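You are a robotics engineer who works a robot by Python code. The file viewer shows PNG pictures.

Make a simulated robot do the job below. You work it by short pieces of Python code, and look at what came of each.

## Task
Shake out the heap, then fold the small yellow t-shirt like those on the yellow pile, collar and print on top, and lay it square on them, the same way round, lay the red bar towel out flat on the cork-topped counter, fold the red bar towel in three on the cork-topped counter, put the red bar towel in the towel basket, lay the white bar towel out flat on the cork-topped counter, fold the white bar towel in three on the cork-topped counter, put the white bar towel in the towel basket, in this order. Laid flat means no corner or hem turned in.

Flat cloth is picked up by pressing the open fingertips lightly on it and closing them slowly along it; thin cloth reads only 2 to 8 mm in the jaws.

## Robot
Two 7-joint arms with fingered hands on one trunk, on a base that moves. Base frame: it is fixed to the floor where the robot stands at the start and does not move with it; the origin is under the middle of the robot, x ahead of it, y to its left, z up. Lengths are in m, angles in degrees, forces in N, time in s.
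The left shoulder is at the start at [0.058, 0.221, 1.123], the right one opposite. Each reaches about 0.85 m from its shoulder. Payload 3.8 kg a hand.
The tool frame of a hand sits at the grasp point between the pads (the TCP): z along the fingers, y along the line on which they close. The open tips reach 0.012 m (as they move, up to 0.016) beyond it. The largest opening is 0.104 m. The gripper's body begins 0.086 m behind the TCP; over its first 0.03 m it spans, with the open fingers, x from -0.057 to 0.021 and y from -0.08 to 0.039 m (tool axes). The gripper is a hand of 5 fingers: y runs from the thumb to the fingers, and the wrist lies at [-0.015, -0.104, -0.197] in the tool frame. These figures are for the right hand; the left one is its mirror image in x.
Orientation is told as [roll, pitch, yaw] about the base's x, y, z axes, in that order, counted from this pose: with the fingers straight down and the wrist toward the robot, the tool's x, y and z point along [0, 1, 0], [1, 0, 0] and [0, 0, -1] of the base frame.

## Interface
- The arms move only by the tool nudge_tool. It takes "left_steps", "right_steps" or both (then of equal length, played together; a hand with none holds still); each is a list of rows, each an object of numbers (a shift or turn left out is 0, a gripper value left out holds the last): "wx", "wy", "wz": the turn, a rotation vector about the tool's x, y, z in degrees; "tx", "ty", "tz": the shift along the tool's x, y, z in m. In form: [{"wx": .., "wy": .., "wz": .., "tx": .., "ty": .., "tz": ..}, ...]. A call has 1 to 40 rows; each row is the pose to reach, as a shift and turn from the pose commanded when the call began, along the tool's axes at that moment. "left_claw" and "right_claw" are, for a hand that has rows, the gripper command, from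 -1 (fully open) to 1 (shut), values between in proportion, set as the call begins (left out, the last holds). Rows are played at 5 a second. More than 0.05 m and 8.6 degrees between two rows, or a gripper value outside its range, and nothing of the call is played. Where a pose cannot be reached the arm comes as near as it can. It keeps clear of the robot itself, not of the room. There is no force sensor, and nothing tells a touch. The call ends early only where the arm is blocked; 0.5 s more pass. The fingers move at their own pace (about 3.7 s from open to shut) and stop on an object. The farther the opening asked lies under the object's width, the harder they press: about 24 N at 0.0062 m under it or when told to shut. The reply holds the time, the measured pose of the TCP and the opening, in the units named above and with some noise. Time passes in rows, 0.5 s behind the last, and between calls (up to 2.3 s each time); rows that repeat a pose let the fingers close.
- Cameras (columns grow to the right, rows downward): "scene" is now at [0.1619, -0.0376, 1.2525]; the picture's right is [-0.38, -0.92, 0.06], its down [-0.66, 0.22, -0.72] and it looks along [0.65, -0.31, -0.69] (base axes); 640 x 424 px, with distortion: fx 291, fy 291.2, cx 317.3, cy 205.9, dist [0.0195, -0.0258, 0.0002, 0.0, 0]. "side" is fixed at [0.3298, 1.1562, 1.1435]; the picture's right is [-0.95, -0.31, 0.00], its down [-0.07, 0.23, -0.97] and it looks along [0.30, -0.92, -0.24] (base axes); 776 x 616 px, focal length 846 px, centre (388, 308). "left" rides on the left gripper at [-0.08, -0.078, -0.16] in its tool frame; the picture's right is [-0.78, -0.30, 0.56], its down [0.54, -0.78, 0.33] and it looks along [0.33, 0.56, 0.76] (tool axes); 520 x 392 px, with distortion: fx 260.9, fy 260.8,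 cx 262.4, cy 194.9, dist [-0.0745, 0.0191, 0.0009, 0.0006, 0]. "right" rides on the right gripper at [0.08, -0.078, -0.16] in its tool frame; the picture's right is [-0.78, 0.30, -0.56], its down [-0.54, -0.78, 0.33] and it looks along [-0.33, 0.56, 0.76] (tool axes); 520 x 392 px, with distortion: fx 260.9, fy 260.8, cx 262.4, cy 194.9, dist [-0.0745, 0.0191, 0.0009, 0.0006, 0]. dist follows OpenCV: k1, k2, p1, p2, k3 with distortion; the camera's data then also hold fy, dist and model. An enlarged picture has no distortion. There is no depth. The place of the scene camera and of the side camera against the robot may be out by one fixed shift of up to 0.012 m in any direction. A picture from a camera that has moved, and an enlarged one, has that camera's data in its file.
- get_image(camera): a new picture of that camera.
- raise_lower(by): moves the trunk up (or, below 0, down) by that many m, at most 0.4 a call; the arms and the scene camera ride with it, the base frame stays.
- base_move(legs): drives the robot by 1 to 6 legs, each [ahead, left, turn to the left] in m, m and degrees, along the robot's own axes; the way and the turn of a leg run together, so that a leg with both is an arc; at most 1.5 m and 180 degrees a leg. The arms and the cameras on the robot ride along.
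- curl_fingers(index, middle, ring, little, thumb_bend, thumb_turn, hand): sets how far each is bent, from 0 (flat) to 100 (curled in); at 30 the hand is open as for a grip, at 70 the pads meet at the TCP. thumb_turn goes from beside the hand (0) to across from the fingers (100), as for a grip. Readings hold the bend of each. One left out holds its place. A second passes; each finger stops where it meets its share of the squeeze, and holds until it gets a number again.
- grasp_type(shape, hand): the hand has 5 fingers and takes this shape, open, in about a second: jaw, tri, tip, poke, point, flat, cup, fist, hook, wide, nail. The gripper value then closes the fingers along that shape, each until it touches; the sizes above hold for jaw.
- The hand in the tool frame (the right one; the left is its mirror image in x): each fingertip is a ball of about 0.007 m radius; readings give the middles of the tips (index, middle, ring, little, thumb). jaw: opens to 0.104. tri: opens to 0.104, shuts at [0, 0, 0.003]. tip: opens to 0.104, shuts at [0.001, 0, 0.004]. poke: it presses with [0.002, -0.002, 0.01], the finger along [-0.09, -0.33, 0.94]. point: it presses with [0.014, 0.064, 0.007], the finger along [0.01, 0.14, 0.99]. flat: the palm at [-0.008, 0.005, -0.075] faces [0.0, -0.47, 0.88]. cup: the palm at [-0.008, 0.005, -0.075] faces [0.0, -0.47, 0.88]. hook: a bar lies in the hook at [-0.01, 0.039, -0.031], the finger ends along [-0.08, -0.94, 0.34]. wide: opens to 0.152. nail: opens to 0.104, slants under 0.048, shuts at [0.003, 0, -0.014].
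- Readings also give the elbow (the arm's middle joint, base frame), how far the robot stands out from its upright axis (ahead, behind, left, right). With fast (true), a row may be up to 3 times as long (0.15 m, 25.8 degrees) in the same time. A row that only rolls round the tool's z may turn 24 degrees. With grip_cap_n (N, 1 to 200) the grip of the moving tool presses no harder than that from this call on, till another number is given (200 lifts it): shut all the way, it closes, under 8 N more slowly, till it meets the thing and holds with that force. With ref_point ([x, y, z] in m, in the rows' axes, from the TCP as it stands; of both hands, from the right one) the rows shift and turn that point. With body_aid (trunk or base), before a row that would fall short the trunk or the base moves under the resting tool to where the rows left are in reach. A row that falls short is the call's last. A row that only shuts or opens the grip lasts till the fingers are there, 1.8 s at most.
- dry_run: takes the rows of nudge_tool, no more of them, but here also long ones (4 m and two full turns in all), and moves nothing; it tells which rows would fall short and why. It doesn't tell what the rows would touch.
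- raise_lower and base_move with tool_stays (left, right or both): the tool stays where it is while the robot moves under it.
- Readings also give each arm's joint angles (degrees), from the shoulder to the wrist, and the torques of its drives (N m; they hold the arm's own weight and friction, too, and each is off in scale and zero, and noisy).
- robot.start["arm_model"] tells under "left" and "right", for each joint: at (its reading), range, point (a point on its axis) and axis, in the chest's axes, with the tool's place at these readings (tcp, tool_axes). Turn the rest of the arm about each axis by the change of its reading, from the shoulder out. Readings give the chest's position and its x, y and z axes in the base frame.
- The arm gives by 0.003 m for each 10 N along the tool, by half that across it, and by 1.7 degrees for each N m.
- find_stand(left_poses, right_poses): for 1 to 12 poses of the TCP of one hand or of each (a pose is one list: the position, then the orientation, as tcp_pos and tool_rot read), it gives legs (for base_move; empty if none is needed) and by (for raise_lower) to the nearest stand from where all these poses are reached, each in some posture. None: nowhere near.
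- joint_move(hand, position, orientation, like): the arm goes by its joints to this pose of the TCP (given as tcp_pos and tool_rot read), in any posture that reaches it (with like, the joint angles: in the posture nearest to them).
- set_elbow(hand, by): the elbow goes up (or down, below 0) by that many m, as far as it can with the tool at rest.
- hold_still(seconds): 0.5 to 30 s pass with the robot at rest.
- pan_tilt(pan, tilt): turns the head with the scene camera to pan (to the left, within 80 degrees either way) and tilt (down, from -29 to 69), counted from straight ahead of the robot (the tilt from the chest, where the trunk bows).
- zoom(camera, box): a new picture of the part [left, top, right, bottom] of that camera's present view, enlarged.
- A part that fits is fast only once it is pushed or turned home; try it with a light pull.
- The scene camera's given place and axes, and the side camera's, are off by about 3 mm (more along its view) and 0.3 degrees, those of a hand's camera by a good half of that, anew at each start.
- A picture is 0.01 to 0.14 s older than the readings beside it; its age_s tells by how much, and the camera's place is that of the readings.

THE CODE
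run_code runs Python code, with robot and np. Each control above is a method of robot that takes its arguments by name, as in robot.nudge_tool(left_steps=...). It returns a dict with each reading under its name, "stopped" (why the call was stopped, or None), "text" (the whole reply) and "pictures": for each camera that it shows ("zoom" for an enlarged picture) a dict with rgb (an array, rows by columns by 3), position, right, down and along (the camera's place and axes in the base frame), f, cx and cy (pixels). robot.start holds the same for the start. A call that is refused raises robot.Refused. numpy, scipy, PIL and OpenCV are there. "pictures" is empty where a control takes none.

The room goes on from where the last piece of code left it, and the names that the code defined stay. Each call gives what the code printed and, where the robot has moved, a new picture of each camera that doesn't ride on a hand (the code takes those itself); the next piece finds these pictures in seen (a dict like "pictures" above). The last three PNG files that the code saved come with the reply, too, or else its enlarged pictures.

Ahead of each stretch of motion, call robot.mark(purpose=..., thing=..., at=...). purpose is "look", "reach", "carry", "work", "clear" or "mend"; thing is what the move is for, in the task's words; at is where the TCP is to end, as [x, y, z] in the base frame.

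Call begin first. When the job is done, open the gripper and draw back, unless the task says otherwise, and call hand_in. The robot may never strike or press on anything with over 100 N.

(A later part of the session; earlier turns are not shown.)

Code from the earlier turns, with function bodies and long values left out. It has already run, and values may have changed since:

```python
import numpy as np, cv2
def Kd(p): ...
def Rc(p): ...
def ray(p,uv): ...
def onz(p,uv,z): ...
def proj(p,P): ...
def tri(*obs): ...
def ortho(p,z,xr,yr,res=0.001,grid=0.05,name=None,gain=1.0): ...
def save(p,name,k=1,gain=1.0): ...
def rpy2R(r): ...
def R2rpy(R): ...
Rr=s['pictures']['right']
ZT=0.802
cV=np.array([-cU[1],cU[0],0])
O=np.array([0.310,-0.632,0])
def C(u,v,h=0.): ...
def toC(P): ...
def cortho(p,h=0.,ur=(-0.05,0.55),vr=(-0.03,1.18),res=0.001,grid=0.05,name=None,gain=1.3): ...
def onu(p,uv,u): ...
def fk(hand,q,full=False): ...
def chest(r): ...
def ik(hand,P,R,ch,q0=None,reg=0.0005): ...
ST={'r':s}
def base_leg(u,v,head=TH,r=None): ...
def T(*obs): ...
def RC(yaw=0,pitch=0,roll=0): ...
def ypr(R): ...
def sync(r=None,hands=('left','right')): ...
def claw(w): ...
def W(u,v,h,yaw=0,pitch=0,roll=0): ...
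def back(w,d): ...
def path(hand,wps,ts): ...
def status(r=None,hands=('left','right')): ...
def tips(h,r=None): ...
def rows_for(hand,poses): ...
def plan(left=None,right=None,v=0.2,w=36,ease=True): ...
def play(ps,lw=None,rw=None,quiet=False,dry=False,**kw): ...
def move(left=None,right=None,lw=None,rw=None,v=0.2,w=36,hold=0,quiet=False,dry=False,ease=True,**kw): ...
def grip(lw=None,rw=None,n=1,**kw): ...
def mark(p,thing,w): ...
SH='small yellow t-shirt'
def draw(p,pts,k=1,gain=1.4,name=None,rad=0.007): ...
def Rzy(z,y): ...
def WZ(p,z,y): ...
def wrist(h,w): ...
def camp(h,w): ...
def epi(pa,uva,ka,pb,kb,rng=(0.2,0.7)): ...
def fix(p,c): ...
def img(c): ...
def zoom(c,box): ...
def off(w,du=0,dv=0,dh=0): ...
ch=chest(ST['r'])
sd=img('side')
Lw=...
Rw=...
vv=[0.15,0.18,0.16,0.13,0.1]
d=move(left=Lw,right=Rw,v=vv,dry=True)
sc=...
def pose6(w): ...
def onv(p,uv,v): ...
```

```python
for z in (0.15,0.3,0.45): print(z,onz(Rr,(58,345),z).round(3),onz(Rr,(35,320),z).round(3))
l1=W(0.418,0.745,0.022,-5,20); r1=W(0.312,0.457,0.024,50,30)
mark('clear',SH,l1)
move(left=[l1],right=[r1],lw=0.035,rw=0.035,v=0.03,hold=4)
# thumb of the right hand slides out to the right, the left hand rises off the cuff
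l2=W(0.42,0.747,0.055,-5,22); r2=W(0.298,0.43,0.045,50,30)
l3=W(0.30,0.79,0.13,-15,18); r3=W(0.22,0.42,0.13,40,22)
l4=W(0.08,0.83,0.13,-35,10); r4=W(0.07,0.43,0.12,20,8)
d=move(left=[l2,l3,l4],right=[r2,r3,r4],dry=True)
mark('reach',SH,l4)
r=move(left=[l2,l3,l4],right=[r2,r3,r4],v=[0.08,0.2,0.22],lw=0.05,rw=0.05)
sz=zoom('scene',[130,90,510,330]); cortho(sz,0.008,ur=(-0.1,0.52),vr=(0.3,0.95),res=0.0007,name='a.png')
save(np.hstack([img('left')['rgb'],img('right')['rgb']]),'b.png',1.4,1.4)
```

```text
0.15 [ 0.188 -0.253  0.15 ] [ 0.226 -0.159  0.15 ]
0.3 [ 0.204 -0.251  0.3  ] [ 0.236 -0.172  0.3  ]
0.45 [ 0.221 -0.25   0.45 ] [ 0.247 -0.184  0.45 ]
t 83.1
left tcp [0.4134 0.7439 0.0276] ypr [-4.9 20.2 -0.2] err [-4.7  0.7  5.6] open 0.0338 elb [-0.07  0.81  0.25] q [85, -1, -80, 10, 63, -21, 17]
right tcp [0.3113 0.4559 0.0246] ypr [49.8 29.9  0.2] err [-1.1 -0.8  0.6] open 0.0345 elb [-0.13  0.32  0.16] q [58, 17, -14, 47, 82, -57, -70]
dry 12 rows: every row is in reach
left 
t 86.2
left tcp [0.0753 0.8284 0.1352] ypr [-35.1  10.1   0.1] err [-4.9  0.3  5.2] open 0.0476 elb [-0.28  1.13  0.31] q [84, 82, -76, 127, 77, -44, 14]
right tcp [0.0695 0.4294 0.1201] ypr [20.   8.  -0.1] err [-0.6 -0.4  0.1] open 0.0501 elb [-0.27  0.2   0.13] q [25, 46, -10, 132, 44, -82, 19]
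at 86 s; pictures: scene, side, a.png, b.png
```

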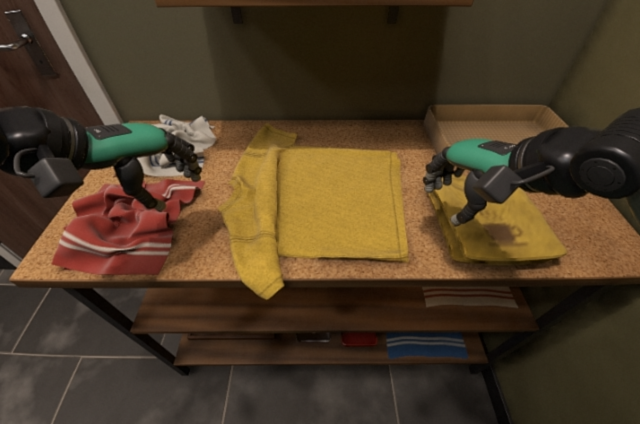

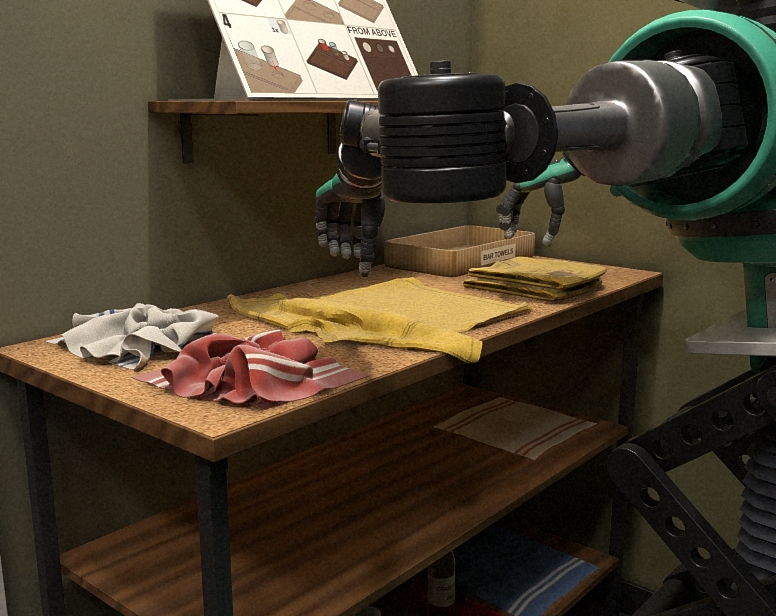

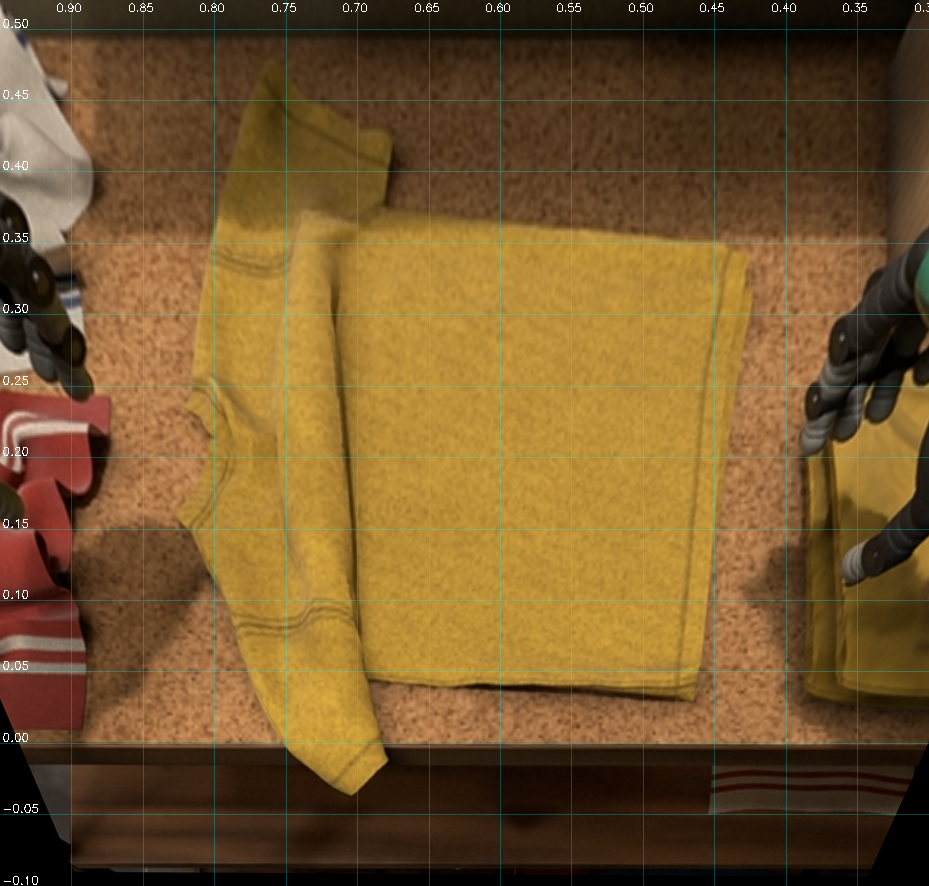

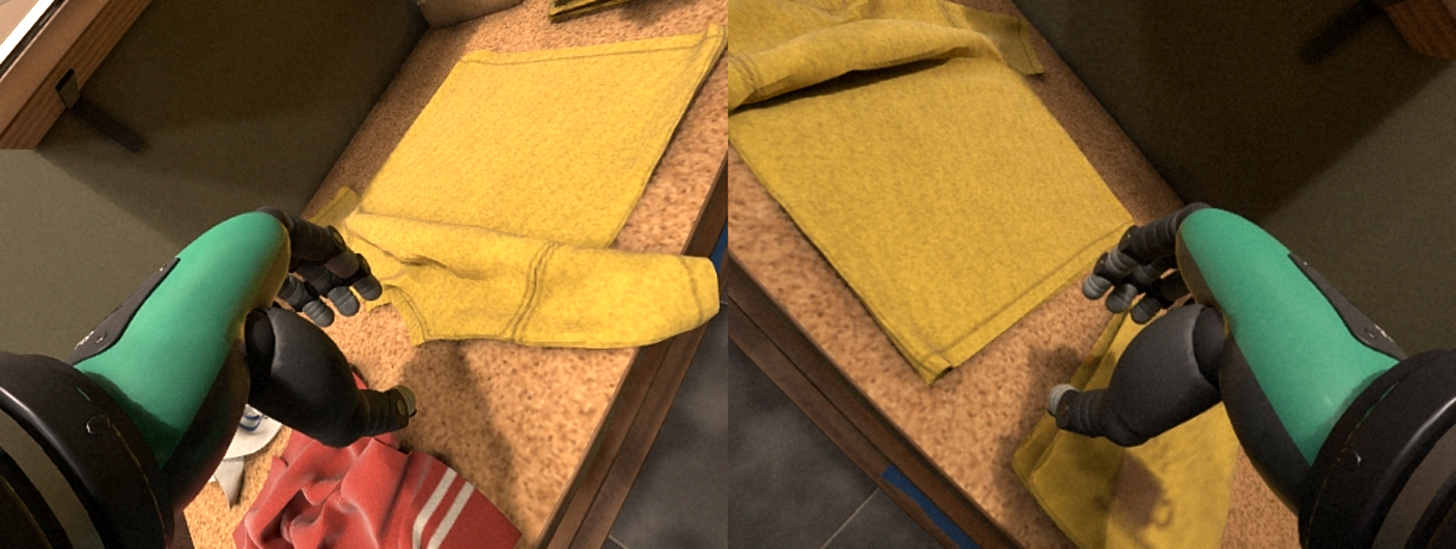

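```python
sync(hands=('left',))
_play=play
def play(ps,lw=None,rw=None,quiet=False,dry=False,**kw):
    r=_play(ps,lw,rw,quiet,dry,**kw)
    if not dry:
        extra=[l for l in r['text'].split('\n') if 'short' in l or 'block' in l or 'note' in l.lower()]
        if extra: print('NOTE',extra)
        ST['last']=r['text']
    return r
k1=zoom('left',[380,150,520,270]); save(k1,'a.png',2,1.3)
k2=zoom('scene',[225,235,315,310]); save(k2,'b.png',1.6,1.6)
k3=zoom('side',[390,310,500,375]); save(k3,'c.png',1.4,1.6)
print(ST['r']['text'][:300])
```

```text
t: 86.2
left_tcp_pos: [0.703, 0.1011, 0.9372]
left_tool_rot: [0.1, -10.1, -58.1]
left_opening: 0.0476
left_shape: jaw
left_bend: [51.0, 51.0, 51.0, 51.0, 52.0, 100.0]
left_fingertips: [[-0.0062, 0.0325, 0.0046], [0.0107, 0.0322, 0.0044], [0.0284, 0.032, 0.0003], [0.0426, 0.0355, -0.0111], [0.0004, -
at 86 s; pictures: a.png, b.png, c.png
```

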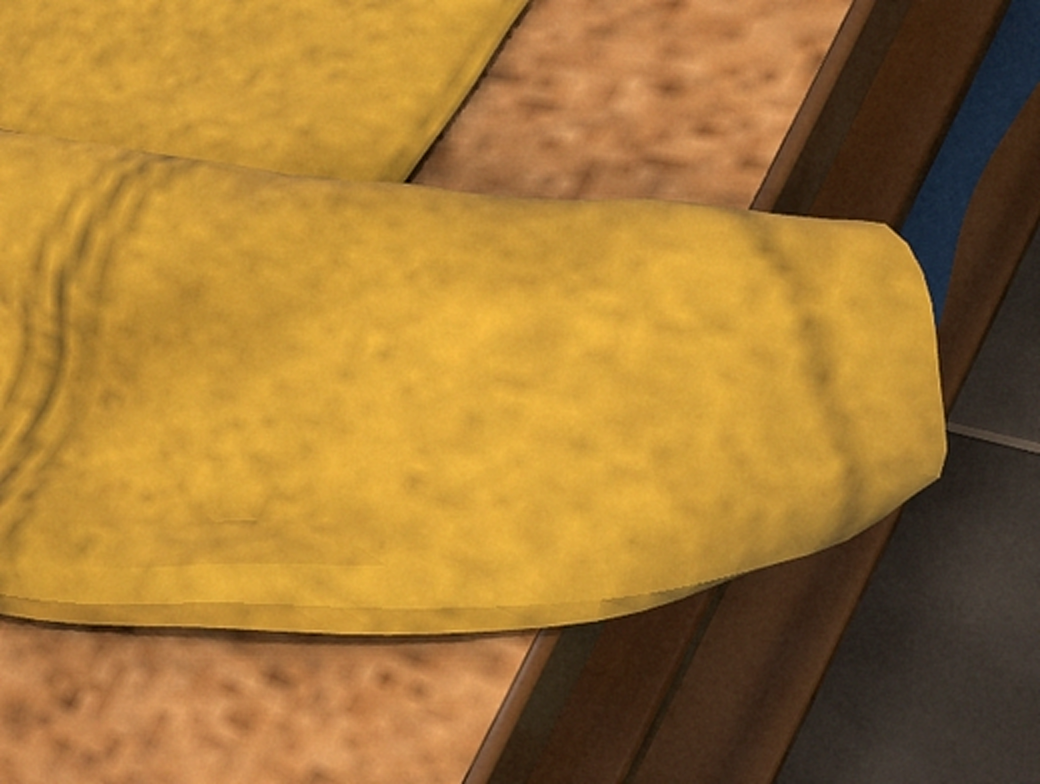

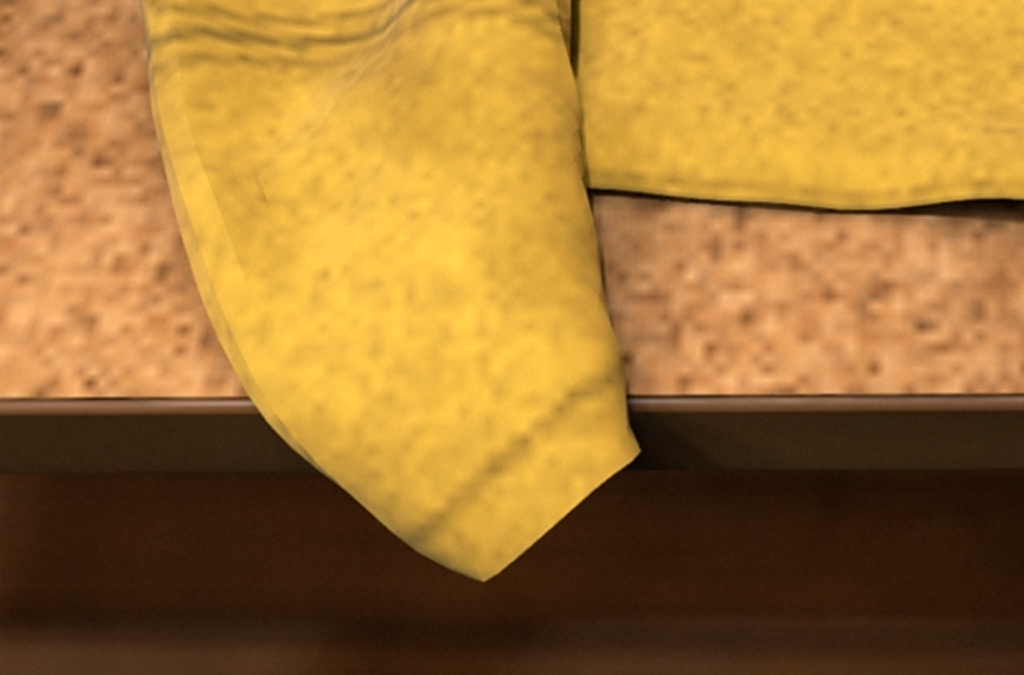

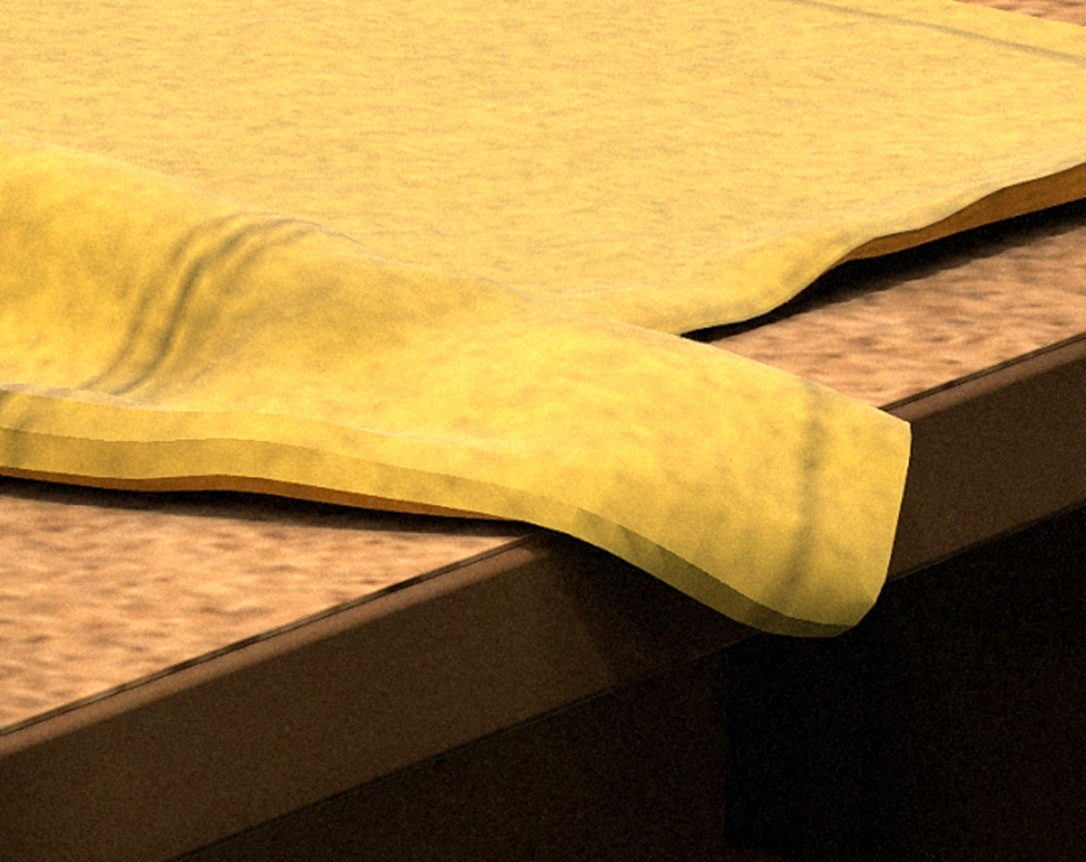

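```python
print('tip',T((k1,(942,476),2),(k2,(484,580),1.6),(k3,(850,628),1.4)))
print('fold',T((k1,(886,226),2),(k2,(640,452),1.6),(k3,(910,424),1.4)))
print('edge cross',T((k1,(541,630),2),(k2,(256,400),1.6),(k3,(535,526),1.4)))
print('table edge pts (left cam)',toC(onz(k1,(853/2,1/2),ZT)),toC(onz(k1,(465/2,783/2),ZT)),'scene',toC(onz(k2,(100/1.6,398/1.6),ZT)),'side',toC(onz(k3,(200/1.4,660/1.4),ZT)))
k4=zoom('right',[90,200,230,300]); save(k4,'a.png',2,1.5)
k5=zoom('scene',[360,220,440,280]); save(k5,'b.png',1.6,1.6)
gL0=W(-0.013,0.714,0.003,-22,55); gL1=W(-0.019,0.714,0.010,-22,55)
preL=W(-0.05,0.735,0.03,-24,52)
move(left=[W(-0.01,0.79,0.10,-30,35),preL,gL0,gL1],dry=True)
q,ep,er=ik('left',*gL0,chest(ST['r']),ST['r']['left_joint angles']); print(q.round(),ep,er,wrist('left',gL0),camp('left',gL0))
```

```text
tip (array([-0.0297,  0.7058, -0.0131]), [0.0066, 0.0031, 0.0046])
fold (array([-0.0165,  0.6775,  0.0079]), [0.004, 0.0038, 0.0024])
edge cross (array([-0.0028,  0.749 ,  0.0054]), [0.0038, 0.0029, 0.0022])
table edge pts (left cam) [-0.0042  0.6349  0.    ] [-0.0044  0.7696  0.    ] scene [0.0035 0.7819 0.    ] side [0.0015 0.8199 0.    ]
dry 9 rows: left hand would fall short: row 3, 4, 5, 6, 7, 8, 9 (row 3: joint 4 at its end (1 is at the shoulder); short by 0.01 m and 2.0 degrees; another posture of the arm reaches the last pose; with body_aid the robot looks for a place from which the rows are in reach)
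left 
[ 33.  64. -88. 128. 101.  60. -62.] 6.983012563604101e-07 0.0005160607089454722 [-0.2123  0.8107  0.0308] [-0.206   0.7057  0.0309]
at 86 s; pictures: scene, side, a.png, b.png
```

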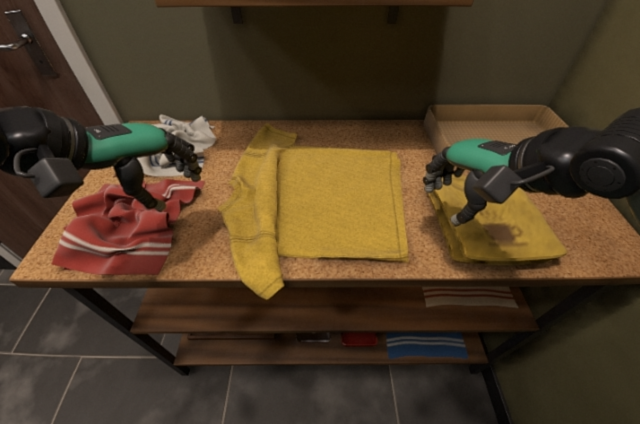

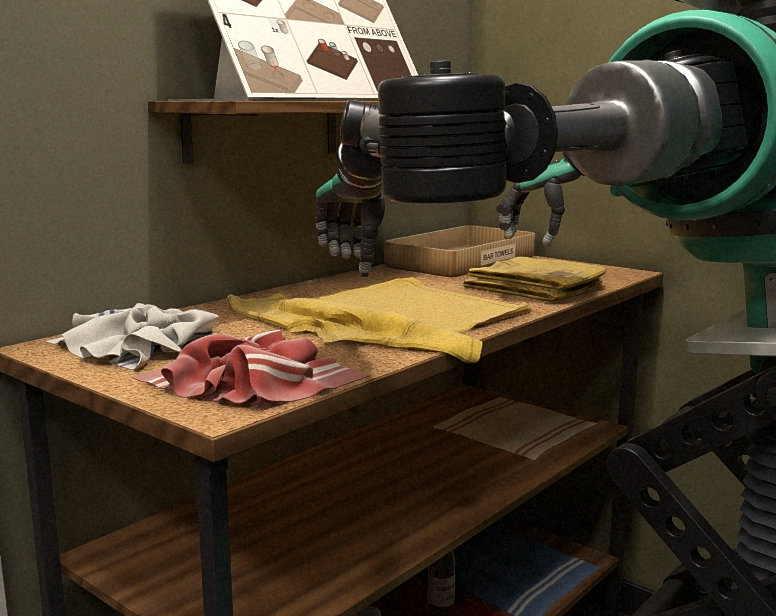

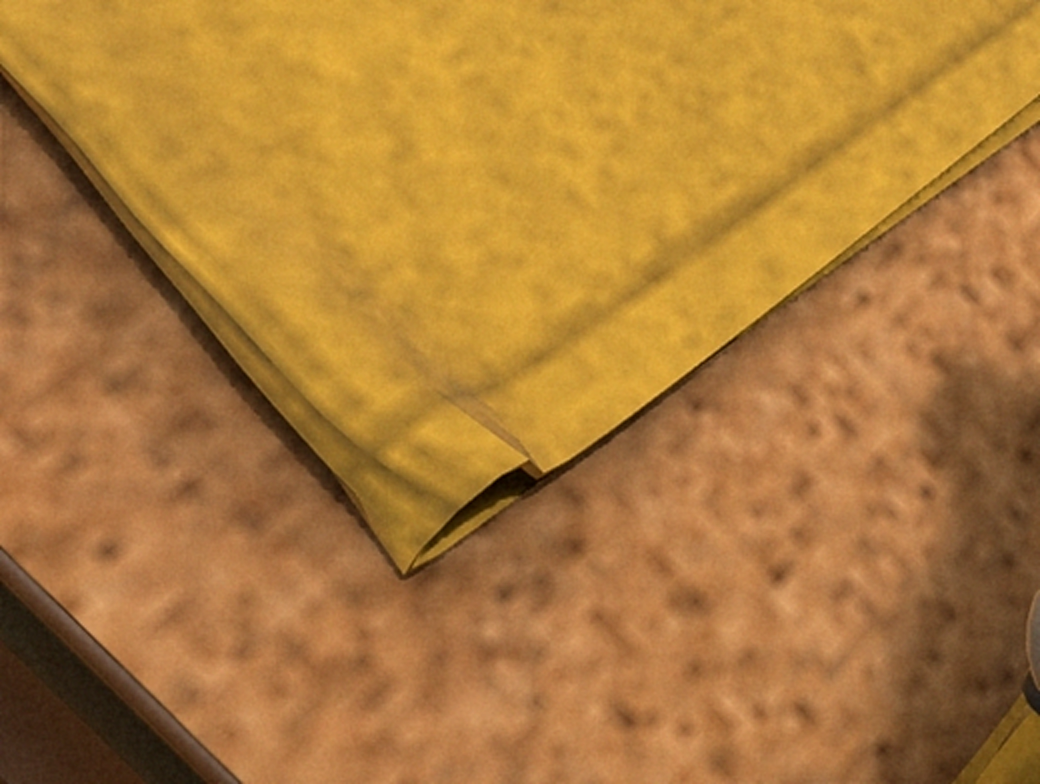

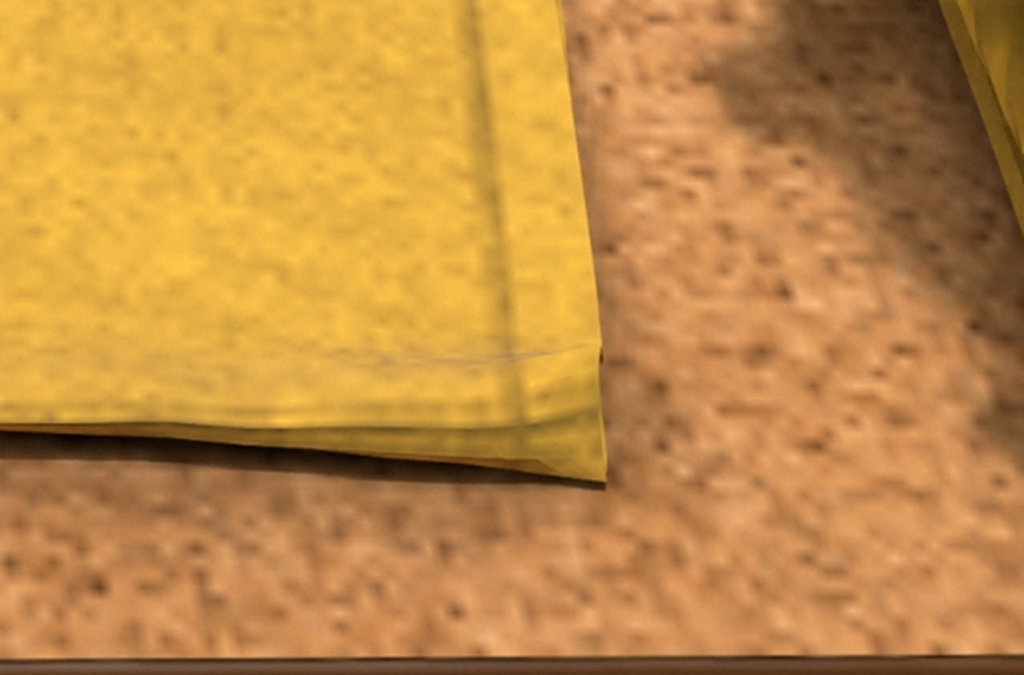

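```python
a=cortho(zoom('left',[260,130,520,290]),0.008,ur=(-0.06,0.26),vr=(0.62,0.88),res=0.0005,grid=0.02,gain=1.2)
b=cortho(zoom('scene',[200,160,330,310]),0.008,ur=(-0.06,0.26),vr=(0.62,0.88),res=0.0005,grid=0.02)
save(np.hstack([a,b]),'a.png')
a=cortho(k4,0.003,ur=(-0.02,0.12),vr=(0.42,0.58),res=0.0003,grid=0.02,gain=1.3)
b=cortho(k5,0.003,ur=(-0.02,0.12),vr=(0.42,0.58),res=0.0003,grid=0.02)
save(np.hstack([a,b]),'b.png')
print('A',T((k4,(404,574),2),(k5,(605,483),1.6)))
```

```text
A (array([0.0323, 0.4648, 0.0044]), [0.0018, 0.0018])
at 86 s; pictures: a.png, b.png
```

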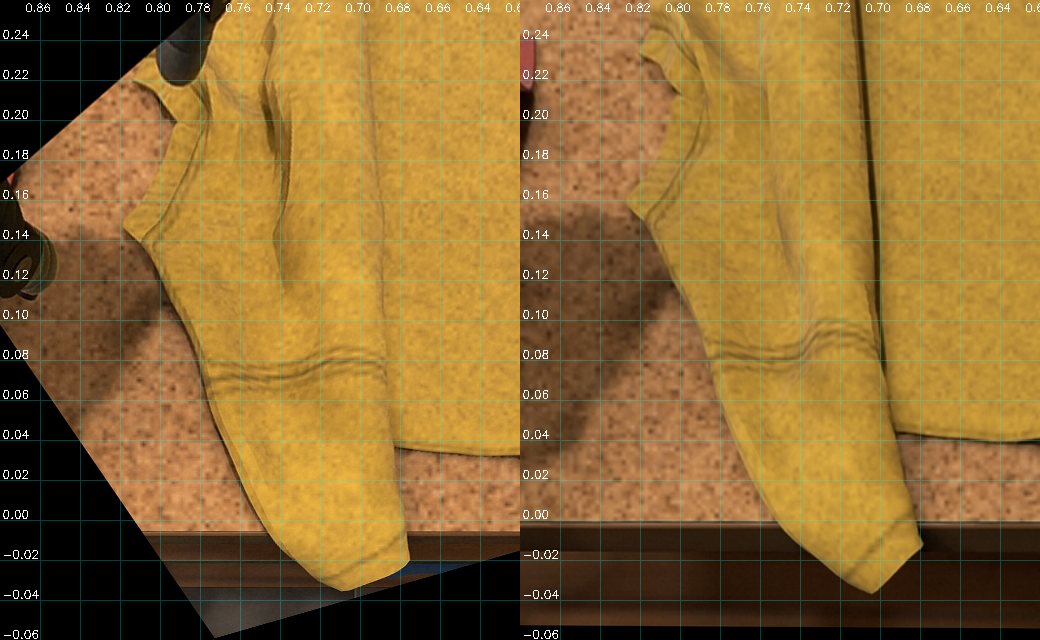

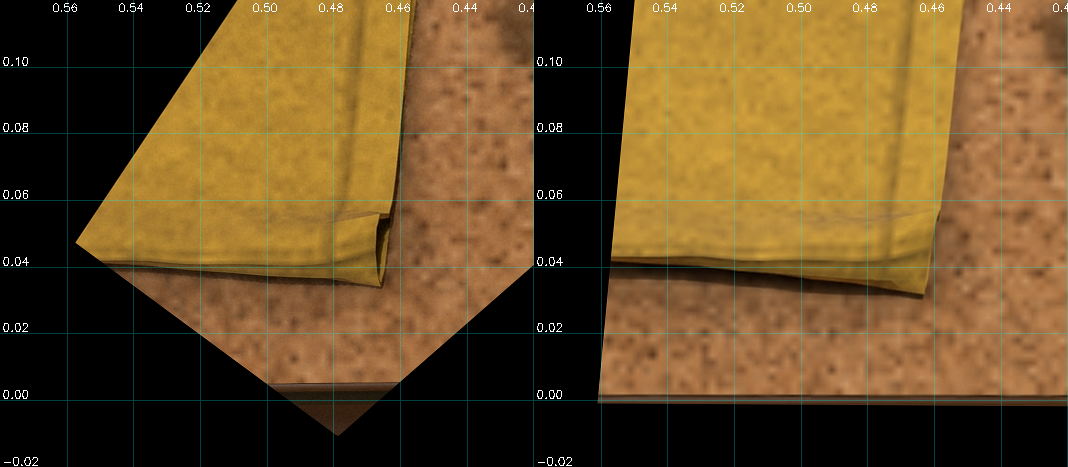

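```python
gl=W(0.091,0.767,0.0145,-66,8); gr=W(0.054,0.489,0.0145,3,8)
d=move(left=[off(gl,dh=0.04),gl],right=[off(gr,dh=0.04),gr],dry=True)
mark('reach',SH,gl)
r=move(left=[off(gl,dh=0.035),gl],right=[off(gr,dh=0.035),gr],v=[0.15,0.06],lw=0.038,rw=0.042)
print(tips('left'),tips('right'))
save(np.hstack([zoom('left',[170,120,370,320])['rgb'],zoom('right',[150,120,350,320])['rgb']]),'a.png',1.4,1.7)
save(zoom('side',[330,270,560,370]),'b.png',1.5,1.5)
```

```text
dry 9 rows: every row is in reach
left 
t 88.9
left tcp [0.0907 0.7678 0.0166] ypr [-65.8   8.   -0.2] err [0.  0.8 2.1] open 0.0386 elb [-0.2   1.09  0.26] q [76, 63, -83, 105, 102, -40, -37]
right tcp [0.0529 0.4883 0.0171] ypr [3.2 7.8 0.1] err [-1.3 -0.2  2.6] open 0.0409 elb [-0.29  0.24  0.08] q [19, 36, -31, 131, 9, -81, 42]
[[0.0957 0.7414 0.0163]
 [0.1112 0.7485 0.0159]
 [0.1275 0.7549 0.0208]
 [0.1403 0.7601 0.0317]
 [0.0802 0.7908 0.0105]] [[0.0795 0.4953 0.0167]
 [0.0812 0.479  0.0167]
 [0.0835 0.4626 0.0214]
 [0.0849 0.4471 0.0332]
 [0.0258 0.4869 0.0099]]
at 89 s; pictures: scene, side, a.png, b.png
```

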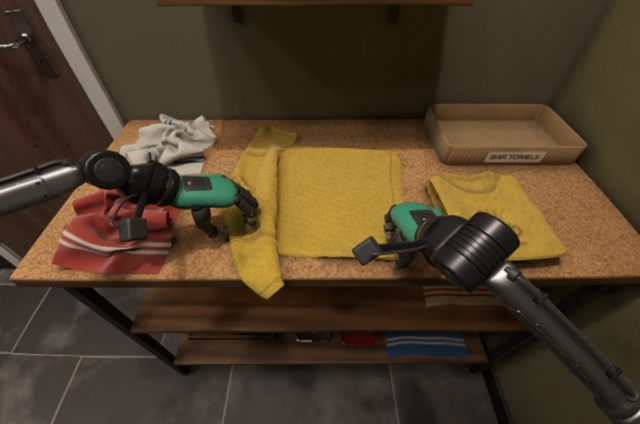

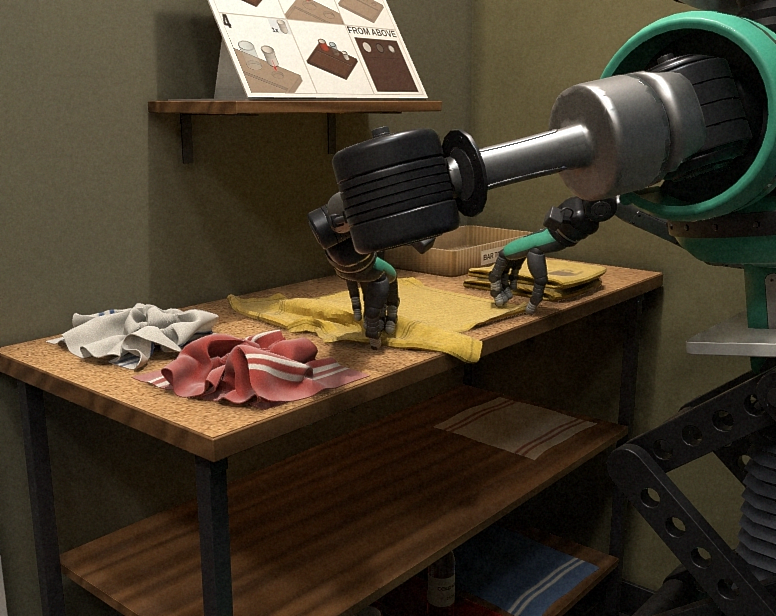

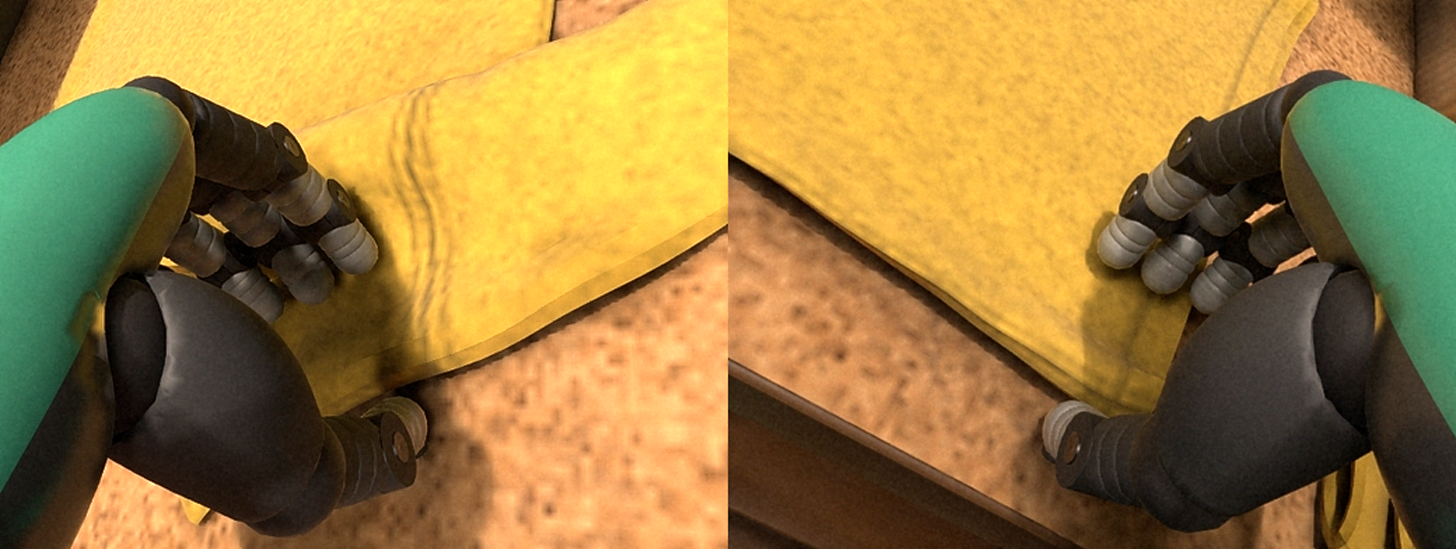

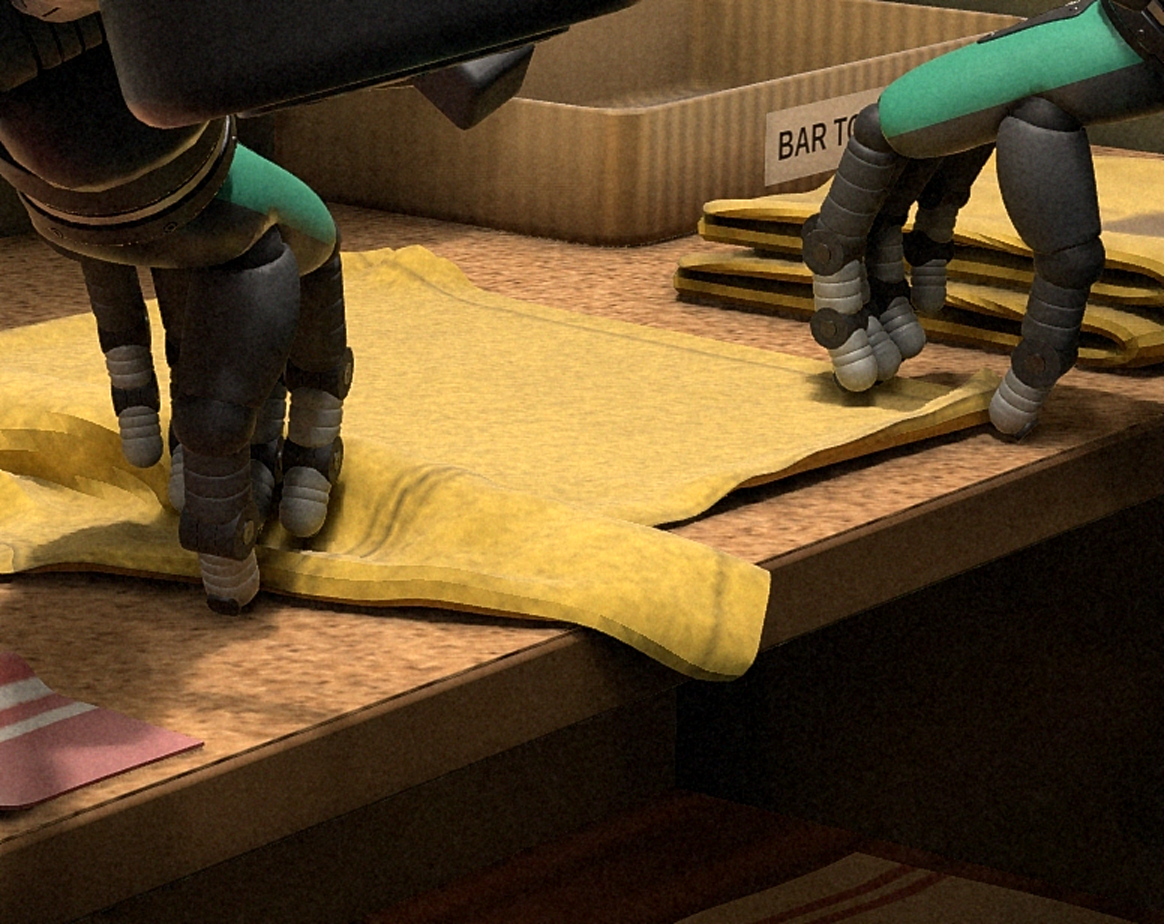

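```python
gl=W(0.090,0.768,0.012,-66,1); gr=W(0.053,0.489,0.012,3,1)
ps={'left':[gl]*8,'right':[gr]*8}
r=play(ps,lw=0,rw=0)
print(tips('left'),tips('right'))
def hands(name='a.png',gain=1.7):
    save(np.hstack([zoom('left',[150,110,390,330])['rgb'],zoom('right',[130,110,370,330])['rgb']]),name,1.4,gain)
hands()
save(zoom('side',[330,270,560,370]),'b.png',1.5,1.5)
```

```text
t 91.0
left tcp [0.0896 0.7683 0.0145] ypr [-65.8   1.   -0.1] err [-0.2  0.4  2.5] open 0.0 elb [-0.19  1.08  0.27] q [82, 60, -87, 104, 96, -46, -29]
right tcp [0.0524 0.4879 0.0148] ypr [2.8 1.1 0. ] err [-1.  -0.8  2.8] open 0.0 elb [-0.27  0.25  0.08] q [24, 34, -30, 128, 15, -88, 40]
[[0.0856 0.7633 0.0099]
 [0.101  0.7703 0.0089]
 [0.1141 0.7809 0.0148]
 [0.1296 0.7845 0.0259]
 [0.0865 0.7773 0.0089]] [[0.0588 0.4941 0.0105]
 [0.0583 0.4774 0.0092]
 [0.0574 0.4613 0.0148]
 [0.0556 0.4456 0.0269]
 [0.0437 0.4889 0.01  ]]
at 92 s; pictures: scene, side, a.png, b.png
```

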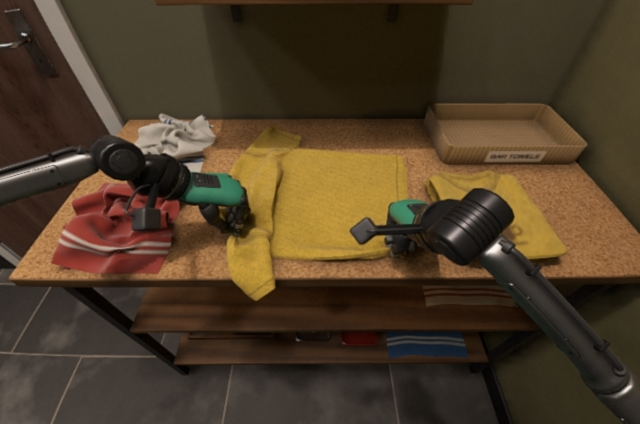

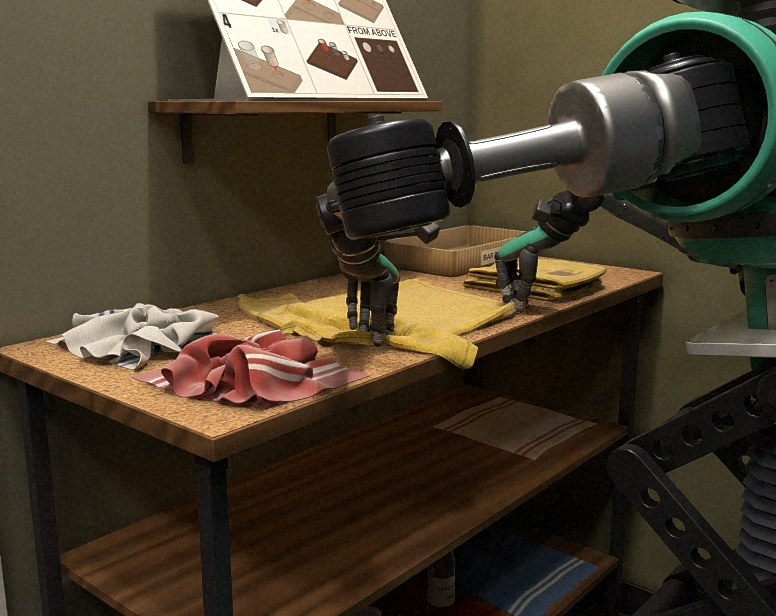

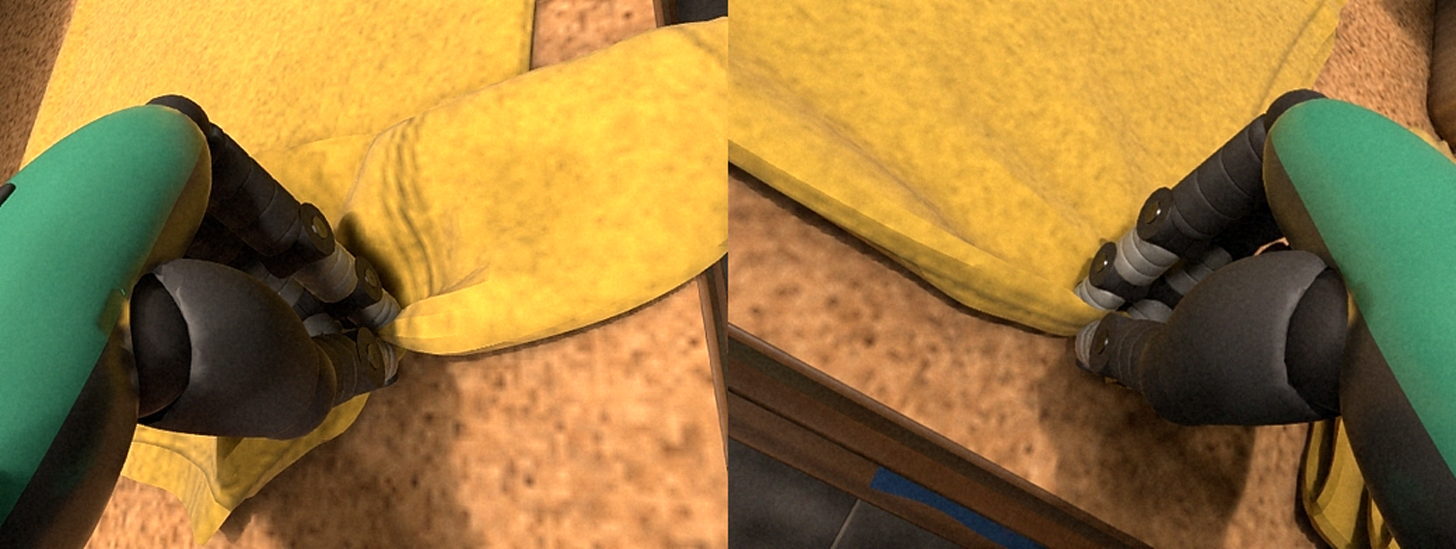

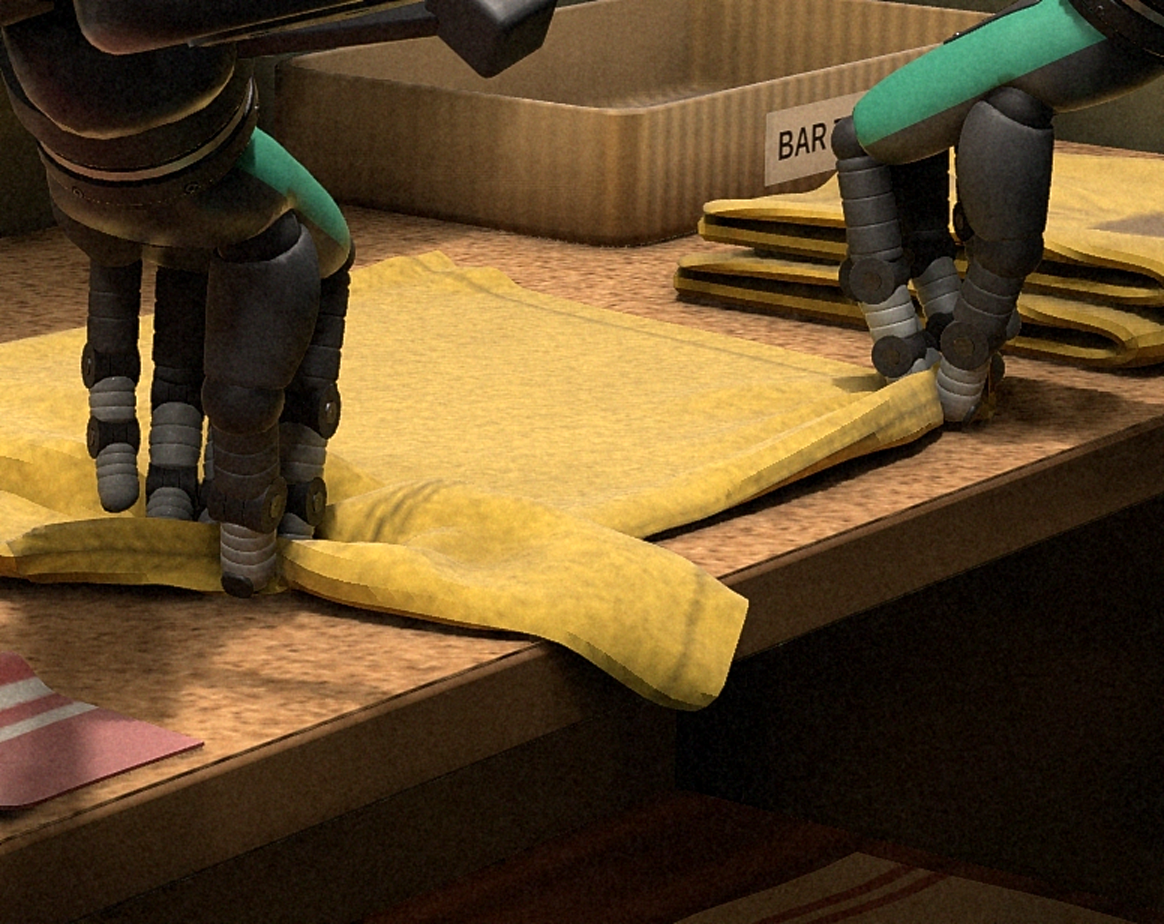

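```python
l1=W(0.092,0.785,0.045,-70,8); l2=W(0.096,0.826,0.028,-76,12)
r1=W(0.053,0.489,0.022,3,3); r2=W(0.053,0.487,0.02,3,3)
mark('work',SH,l2)
r=move(left=[l1,l2],right=[r1,r2],v=0.07)
def top(name='a.png',h=0.006,ur=(-0.1,0.52),vr=(0.3,0.95),res=0.0007,box=[130,90,510,330],grid=0.05):
    p=zoom('scene',box); cortho(p,h,ur=ur,vr=vr,res=res,name=name,grid=grid); return p
top(); hands('b.png',1.4)
```

```text
t 93.5
left tcp [0.0956 0.8269 0.0284] ypr [-75.9  12.2  -0.1] err [-0.   1.   0.4] open 0.0 elb [-0.22  1.1   0.26] q [73, 67, -76, 96, 124, -51, -67]
right tcp [0.052  0.4858 0.0207] ypr [ 2.8  2.8 -0.2] err [-1.4 -0.7  0.7] open 0.0 elb [-0.27  0.25  0.08] q [23, 35, -30, 130, 14, -88, 40]
at 94 s; pictures: scene, side, a.png, b.png
```

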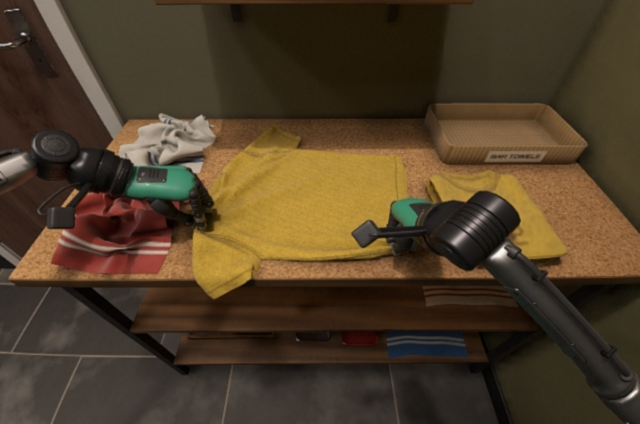

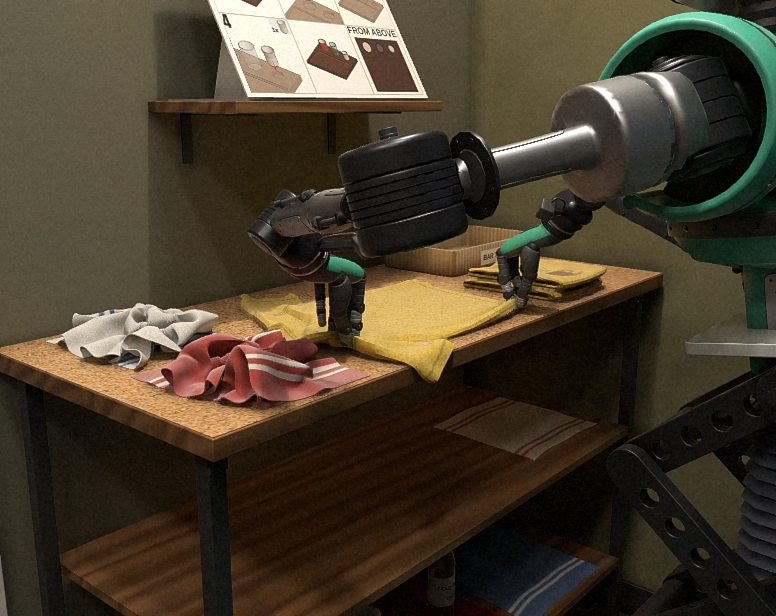

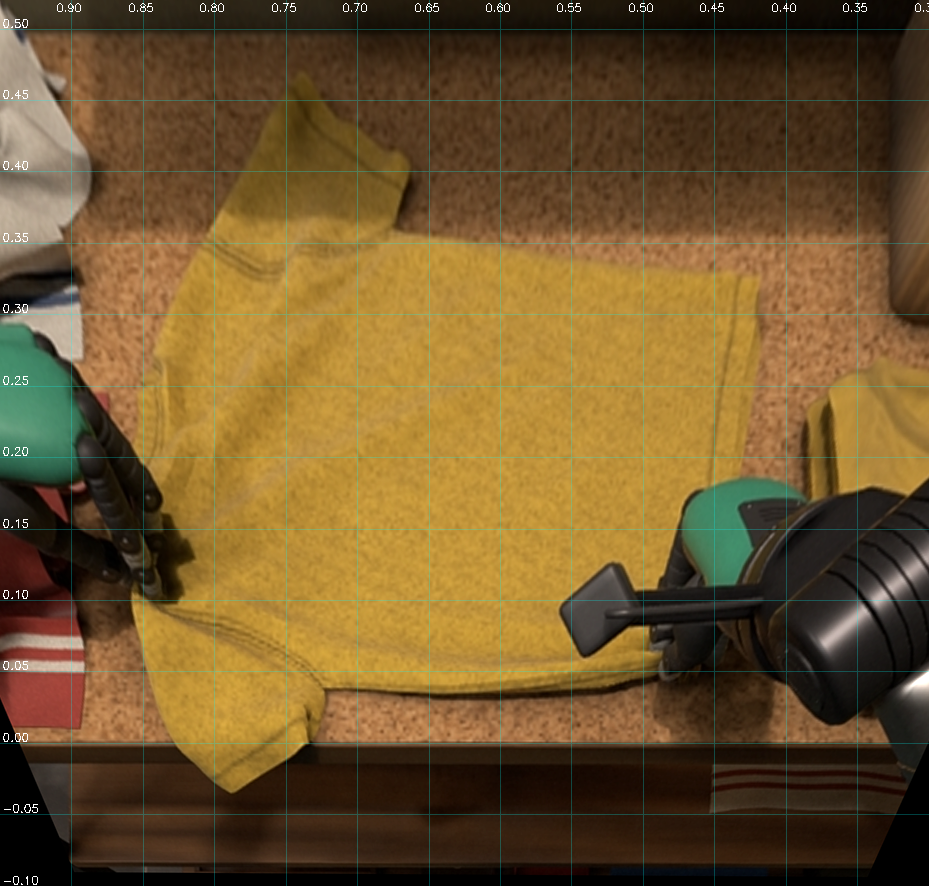

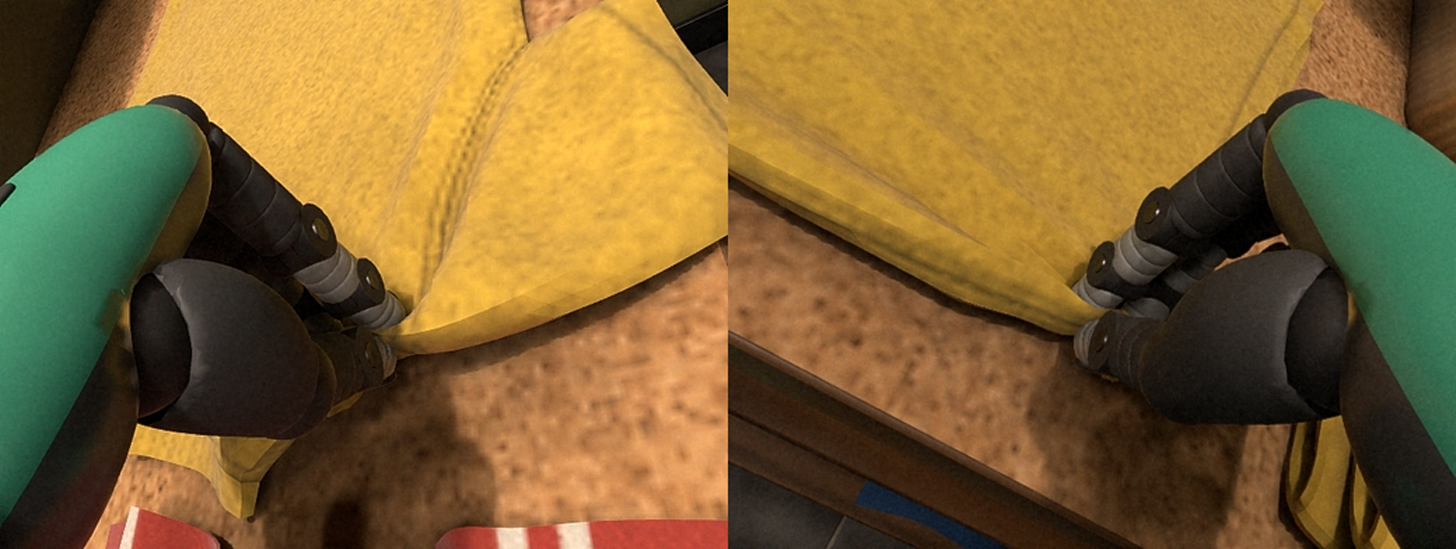

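```python
mark('clear',SH,W(0.096,0.83,0.02))
move(left=[W(0.096,0.829,0.02,-76,12)],lw=0.03,v=0.03,hold=3)
w1=W(0.093,0.835,0.06,-70,12); w2=W(0.03,0.81,0.075,-30,20); w3=W(-0.012,0.78,0.05,5,28)
d=move(left=[w1,w2,w3,W(-0.012,0.775,-0.003,5,28)],dry=True)
```

```text
t 94.7
left tcp [0.096  0.8296 0.0203] ypr [-75.9  12.2  -0.2] err [0.2 0.6 0.3] open 0.0299 elb [-0.22  1.1   0.26] q [72, 66, -76, 95, 124, -51, -68]
dry 16 rows: left hand would fall short: row 10, 11, 12, 13, 14, 15, 16 (row 10: joint 4 at its end (1 is at the shoulder); short by 0.011 m and 8.0 degrees; another posture of the arm reaches the last pose; with body_aid the robot looks for a place from which the rows are in reach)
left
at 95 s; pictures: scene, side
```

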